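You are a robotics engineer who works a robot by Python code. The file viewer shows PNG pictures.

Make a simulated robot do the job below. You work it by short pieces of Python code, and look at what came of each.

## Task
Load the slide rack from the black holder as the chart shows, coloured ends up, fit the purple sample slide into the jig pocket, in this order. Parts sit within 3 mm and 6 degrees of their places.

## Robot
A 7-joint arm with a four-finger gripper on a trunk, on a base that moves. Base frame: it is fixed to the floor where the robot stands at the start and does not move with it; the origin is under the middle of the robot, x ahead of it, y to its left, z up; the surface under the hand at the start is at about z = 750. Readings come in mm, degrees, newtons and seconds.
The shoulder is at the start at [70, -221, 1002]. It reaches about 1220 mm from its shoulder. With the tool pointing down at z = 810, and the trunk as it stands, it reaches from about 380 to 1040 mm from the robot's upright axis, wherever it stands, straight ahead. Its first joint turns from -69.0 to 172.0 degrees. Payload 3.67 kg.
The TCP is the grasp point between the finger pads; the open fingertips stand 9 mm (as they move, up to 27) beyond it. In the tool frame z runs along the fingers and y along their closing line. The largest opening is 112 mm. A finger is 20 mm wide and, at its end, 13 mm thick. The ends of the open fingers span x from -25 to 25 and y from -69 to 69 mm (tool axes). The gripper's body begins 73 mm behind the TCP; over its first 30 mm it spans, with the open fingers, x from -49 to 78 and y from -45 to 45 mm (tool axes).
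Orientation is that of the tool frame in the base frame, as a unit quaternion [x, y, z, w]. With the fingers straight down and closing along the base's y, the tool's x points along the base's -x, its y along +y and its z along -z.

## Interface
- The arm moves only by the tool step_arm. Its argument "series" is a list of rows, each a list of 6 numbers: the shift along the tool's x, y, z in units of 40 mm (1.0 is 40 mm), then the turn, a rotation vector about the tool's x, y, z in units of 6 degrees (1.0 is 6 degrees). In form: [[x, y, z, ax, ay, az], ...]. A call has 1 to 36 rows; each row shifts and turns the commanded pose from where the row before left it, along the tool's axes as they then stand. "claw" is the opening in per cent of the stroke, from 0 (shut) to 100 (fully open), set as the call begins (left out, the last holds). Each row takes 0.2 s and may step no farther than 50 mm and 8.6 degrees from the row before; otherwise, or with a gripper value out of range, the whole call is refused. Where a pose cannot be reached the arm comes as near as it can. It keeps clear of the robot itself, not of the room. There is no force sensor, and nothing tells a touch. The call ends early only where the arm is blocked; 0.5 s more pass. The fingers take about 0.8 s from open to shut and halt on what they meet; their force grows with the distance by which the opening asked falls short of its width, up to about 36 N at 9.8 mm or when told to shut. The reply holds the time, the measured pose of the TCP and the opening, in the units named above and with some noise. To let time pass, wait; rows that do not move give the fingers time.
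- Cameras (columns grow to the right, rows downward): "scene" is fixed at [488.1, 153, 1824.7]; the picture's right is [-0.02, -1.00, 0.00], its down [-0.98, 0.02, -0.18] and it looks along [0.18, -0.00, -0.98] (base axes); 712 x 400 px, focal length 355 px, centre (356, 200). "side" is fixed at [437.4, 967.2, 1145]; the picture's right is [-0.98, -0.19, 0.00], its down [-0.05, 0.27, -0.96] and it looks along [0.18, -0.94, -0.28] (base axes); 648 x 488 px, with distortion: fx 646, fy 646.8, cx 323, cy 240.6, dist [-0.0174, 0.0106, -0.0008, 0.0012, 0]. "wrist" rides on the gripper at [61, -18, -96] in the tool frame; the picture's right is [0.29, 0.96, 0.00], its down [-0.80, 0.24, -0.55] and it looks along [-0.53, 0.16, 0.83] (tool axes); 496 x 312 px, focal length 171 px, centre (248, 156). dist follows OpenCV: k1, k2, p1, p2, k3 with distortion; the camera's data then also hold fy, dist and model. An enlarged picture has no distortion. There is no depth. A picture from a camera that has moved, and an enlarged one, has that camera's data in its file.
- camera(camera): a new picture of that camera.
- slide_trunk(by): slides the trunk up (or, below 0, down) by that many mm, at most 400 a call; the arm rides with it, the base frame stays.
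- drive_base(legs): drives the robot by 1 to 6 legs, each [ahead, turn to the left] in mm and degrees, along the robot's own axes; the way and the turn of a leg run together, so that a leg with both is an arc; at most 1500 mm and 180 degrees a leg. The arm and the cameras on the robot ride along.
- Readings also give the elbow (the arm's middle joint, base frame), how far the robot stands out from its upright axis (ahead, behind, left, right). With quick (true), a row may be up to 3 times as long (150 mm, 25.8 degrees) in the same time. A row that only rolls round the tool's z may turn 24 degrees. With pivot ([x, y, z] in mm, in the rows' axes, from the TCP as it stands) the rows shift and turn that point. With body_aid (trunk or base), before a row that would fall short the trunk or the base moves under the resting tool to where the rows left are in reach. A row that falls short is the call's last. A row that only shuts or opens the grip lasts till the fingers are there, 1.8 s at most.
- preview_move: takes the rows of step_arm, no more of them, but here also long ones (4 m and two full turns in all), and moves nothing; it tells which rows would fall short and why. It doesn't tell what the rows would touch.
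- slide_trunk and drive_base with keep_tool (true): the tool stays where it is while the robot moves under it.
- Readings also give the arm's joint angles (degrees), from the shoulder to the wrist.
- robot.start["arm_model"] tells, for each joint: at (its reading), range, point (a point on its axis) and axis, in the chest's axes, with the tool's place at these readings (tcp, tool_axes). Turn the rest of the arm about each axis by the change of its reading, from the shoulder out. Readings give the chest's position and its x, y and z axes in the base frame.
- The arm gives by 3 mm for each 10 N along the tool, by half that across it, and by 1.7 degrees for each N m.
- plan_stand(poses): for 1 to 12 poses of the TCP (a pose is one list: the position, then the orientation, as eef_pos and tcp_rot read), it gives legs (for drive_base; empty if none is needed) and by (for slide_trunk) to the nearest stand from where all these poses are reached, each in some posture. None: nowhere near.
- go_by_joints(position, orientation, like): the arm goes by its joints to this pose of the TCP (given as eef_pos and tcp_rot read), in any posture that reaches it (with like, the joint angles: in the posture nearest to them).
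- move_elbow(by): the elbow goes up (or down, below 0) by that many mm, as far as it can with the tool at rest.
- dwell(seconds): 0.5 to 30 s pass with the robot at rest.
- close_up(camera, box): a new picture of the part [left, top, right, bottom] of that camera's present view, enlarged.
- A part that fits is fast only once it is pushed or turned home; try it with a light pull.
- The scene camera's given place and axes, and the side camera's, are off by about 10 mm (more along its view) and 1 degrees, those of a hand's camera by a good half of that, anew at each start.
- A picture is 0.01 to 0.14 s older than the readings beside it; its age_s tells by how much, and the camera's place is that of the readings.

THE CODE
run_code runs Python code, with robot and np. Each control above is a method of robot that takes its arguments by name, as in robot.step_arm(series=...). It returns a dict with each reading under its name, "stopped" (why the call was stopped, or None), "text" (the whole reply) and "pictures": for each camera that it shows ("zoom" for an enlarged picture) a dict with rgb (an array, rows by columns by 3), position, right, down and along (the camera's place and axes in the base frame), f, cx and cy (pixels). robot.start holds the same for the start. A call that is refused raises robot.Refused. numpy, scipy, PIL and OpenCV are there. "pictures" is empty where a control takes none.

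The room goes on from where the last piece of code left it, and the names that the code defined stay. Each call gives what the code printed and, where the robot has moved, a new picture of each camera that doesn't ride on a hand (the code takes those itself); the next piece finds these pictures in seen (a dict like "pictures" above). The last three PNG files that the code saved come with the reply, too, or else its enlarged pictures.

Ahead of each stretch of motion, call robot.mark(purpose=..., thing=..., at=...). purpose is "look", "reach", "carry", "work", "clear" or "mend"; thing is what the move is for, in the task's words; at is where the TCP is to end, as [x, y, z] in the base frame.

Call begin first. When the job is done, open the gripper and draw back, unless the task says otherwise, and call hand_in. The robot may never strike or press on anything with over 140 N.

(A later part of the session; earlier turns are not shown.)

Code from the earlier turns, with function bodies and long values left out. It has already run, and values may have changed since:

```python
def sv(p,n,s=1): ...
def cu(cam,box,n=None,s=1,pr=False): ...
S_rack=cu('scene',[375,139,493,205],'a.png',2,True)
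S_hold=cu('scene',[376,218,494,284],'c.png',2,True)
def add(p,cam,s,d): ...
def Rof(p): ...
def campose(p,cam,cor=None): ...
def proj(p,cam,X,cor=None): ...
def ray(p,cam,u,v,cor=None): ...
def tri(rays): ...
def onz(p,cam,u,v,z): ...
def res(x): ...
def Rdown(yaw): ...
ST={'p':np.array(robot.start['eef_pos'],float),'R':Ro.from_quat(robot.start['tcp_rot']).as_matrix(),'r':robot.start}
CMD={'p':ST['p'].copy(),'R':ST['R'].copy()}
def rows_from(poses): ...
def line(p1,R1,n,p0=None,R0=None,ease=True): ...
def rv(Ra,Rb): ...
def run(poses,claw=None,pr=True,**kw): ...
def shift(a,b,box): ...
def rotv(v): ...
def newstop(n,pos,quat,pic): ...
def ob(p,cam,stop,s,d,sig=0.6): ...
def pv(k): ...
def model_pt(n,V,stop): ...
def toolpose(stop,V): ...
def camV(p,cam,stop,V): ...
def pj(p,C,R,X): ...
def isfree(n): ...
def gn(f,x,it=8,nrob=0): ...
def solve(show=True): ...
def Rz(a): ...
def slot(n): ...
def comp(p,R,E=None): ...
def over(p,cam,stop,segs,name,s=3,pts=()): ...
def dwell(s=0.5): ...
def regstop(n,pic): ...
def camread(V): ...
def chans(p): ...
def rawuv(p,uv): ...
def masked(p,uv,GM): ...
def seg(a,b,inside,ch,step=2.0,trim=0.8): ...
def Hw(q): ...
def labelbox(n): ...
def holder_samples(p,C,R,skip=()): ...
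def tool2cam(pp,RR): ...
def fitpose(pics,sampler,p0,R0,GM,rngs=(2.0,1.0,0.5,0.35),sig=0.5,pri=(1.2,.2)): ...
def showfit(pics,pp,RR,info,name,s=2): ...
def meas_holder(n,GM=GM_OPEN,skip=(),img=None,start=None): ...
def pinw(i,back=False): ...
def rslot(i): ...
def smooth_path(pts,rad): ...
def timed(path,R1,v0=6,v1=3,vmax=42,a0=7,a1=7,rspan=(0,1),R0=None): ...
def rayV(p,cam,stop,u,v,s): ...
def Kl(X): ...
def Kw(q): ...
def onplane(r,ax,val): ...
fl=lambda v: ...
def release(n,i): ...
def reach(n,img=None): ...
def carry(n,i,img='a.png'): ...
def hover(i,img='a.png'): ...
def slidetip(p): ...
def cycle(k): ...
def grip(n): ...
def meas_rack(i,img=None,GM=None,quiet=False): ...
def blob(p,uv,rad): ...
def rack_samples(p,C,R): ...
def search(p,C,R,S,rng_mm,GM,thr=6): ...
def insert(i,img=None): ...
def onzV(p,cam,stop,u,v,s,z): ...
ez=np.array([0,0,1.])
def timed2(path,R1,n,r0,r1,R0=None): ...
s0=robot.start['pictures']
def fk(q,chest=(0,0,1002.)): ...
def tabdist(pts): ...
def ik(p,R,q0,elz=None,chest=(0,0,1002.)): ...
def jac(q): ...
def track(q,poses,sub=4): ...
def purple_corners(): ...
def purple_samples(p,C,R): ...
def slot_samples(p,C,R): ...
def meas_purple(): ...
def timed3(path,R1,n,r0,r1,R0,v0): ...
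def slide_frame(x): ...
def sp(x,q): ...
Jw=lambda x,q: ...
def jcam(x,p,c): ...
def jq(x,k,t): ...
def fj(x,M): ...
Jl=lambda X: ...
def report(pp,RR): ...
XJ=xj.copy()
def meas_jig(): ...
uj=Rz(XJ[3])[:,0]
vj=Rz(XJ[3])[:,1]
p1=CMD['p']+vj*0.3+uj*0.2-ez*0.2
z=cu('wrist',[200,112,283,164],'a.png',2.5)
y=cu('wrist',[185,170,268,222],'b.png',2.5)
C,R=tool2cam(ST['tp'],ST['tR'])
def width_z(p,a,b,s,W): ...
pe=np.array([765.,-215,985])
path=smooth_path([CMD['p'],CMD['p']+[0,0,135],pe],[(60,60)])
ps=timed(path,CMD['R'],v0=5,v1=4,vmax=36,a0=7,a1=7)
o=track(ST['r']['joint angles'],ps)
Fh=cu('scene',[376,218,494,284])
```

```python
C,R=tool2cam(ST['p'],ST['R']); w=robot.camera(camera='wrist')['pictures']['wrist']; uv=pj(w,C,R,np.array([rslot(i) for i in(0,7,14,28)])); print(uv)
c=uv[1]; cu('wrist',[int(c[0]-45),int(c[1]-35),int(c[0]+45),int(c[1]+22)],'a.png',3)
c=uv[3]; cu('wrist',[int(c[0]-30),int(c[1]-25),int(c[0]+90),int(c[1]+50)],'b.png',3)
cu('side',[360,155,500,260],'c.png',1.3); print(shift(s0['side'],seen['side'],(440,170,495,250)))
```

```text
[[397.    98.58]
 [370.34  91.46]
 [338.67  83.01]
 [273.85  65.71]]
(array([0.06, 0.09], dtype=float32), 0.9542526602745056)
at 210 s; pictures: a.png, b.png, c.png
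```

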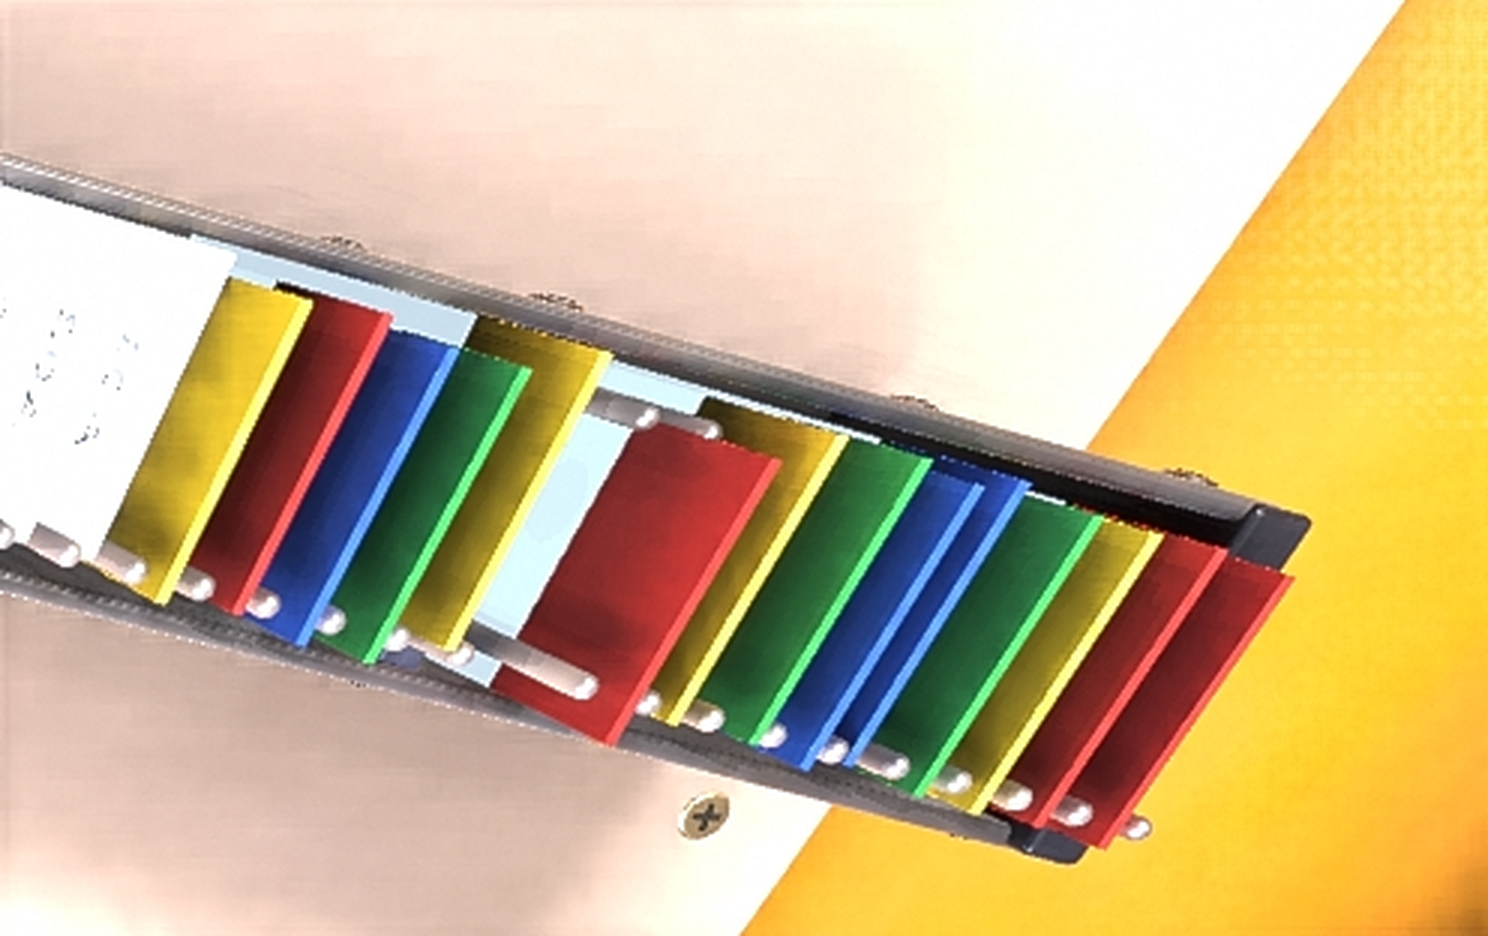

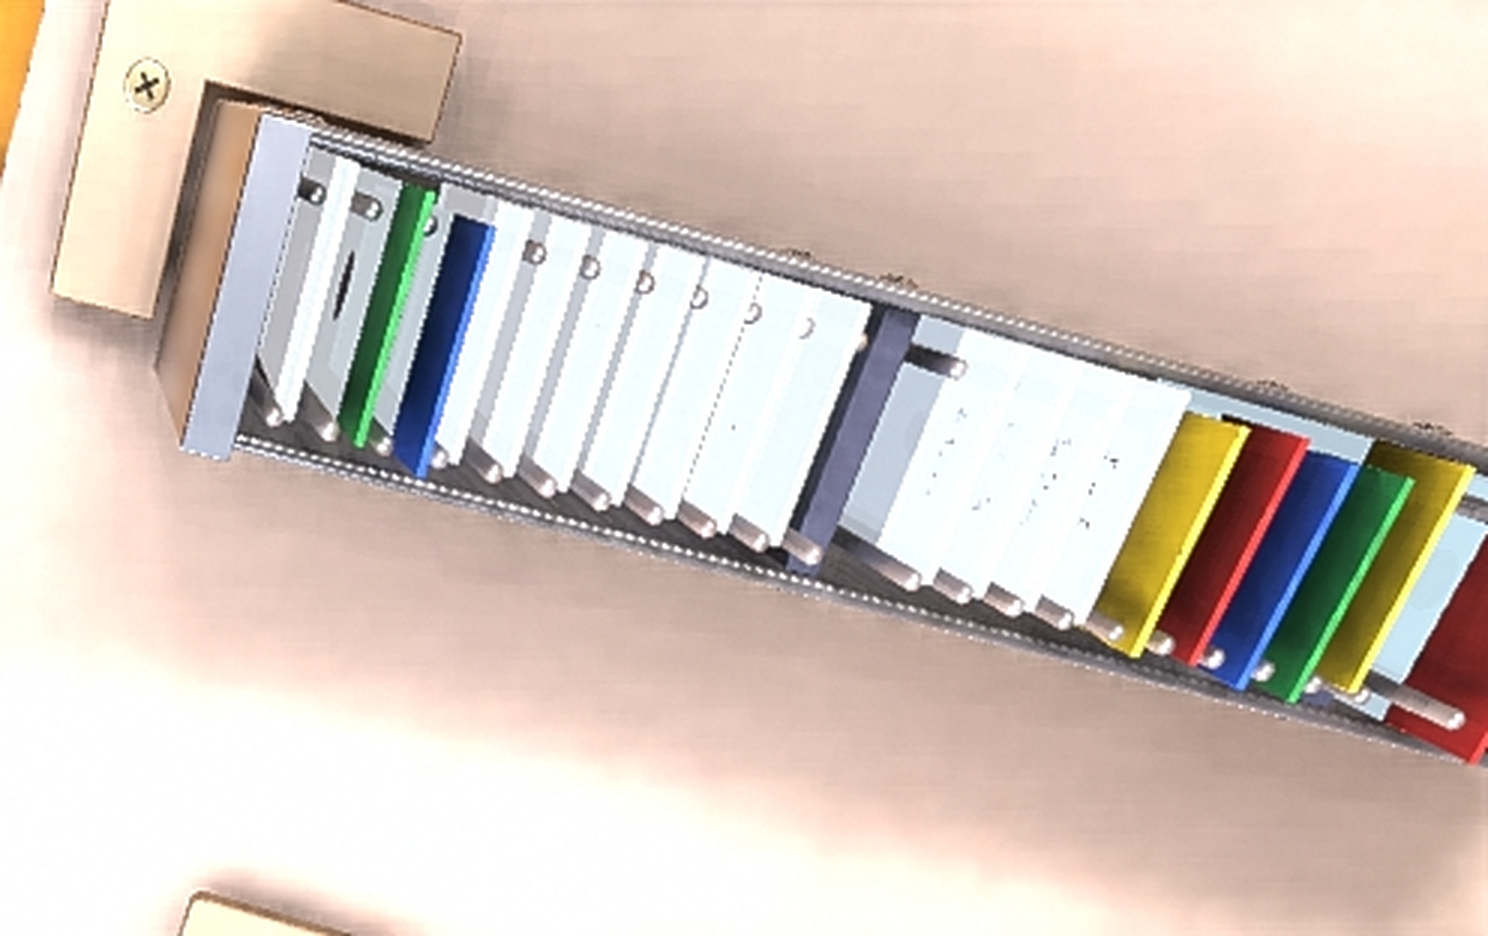

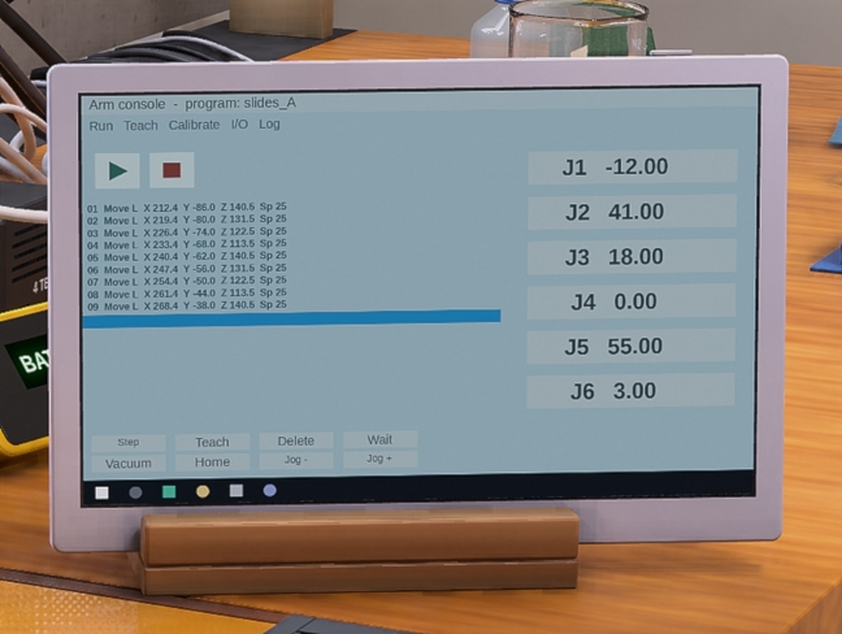

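Request:
hand_in()

```text
Handed in.
```

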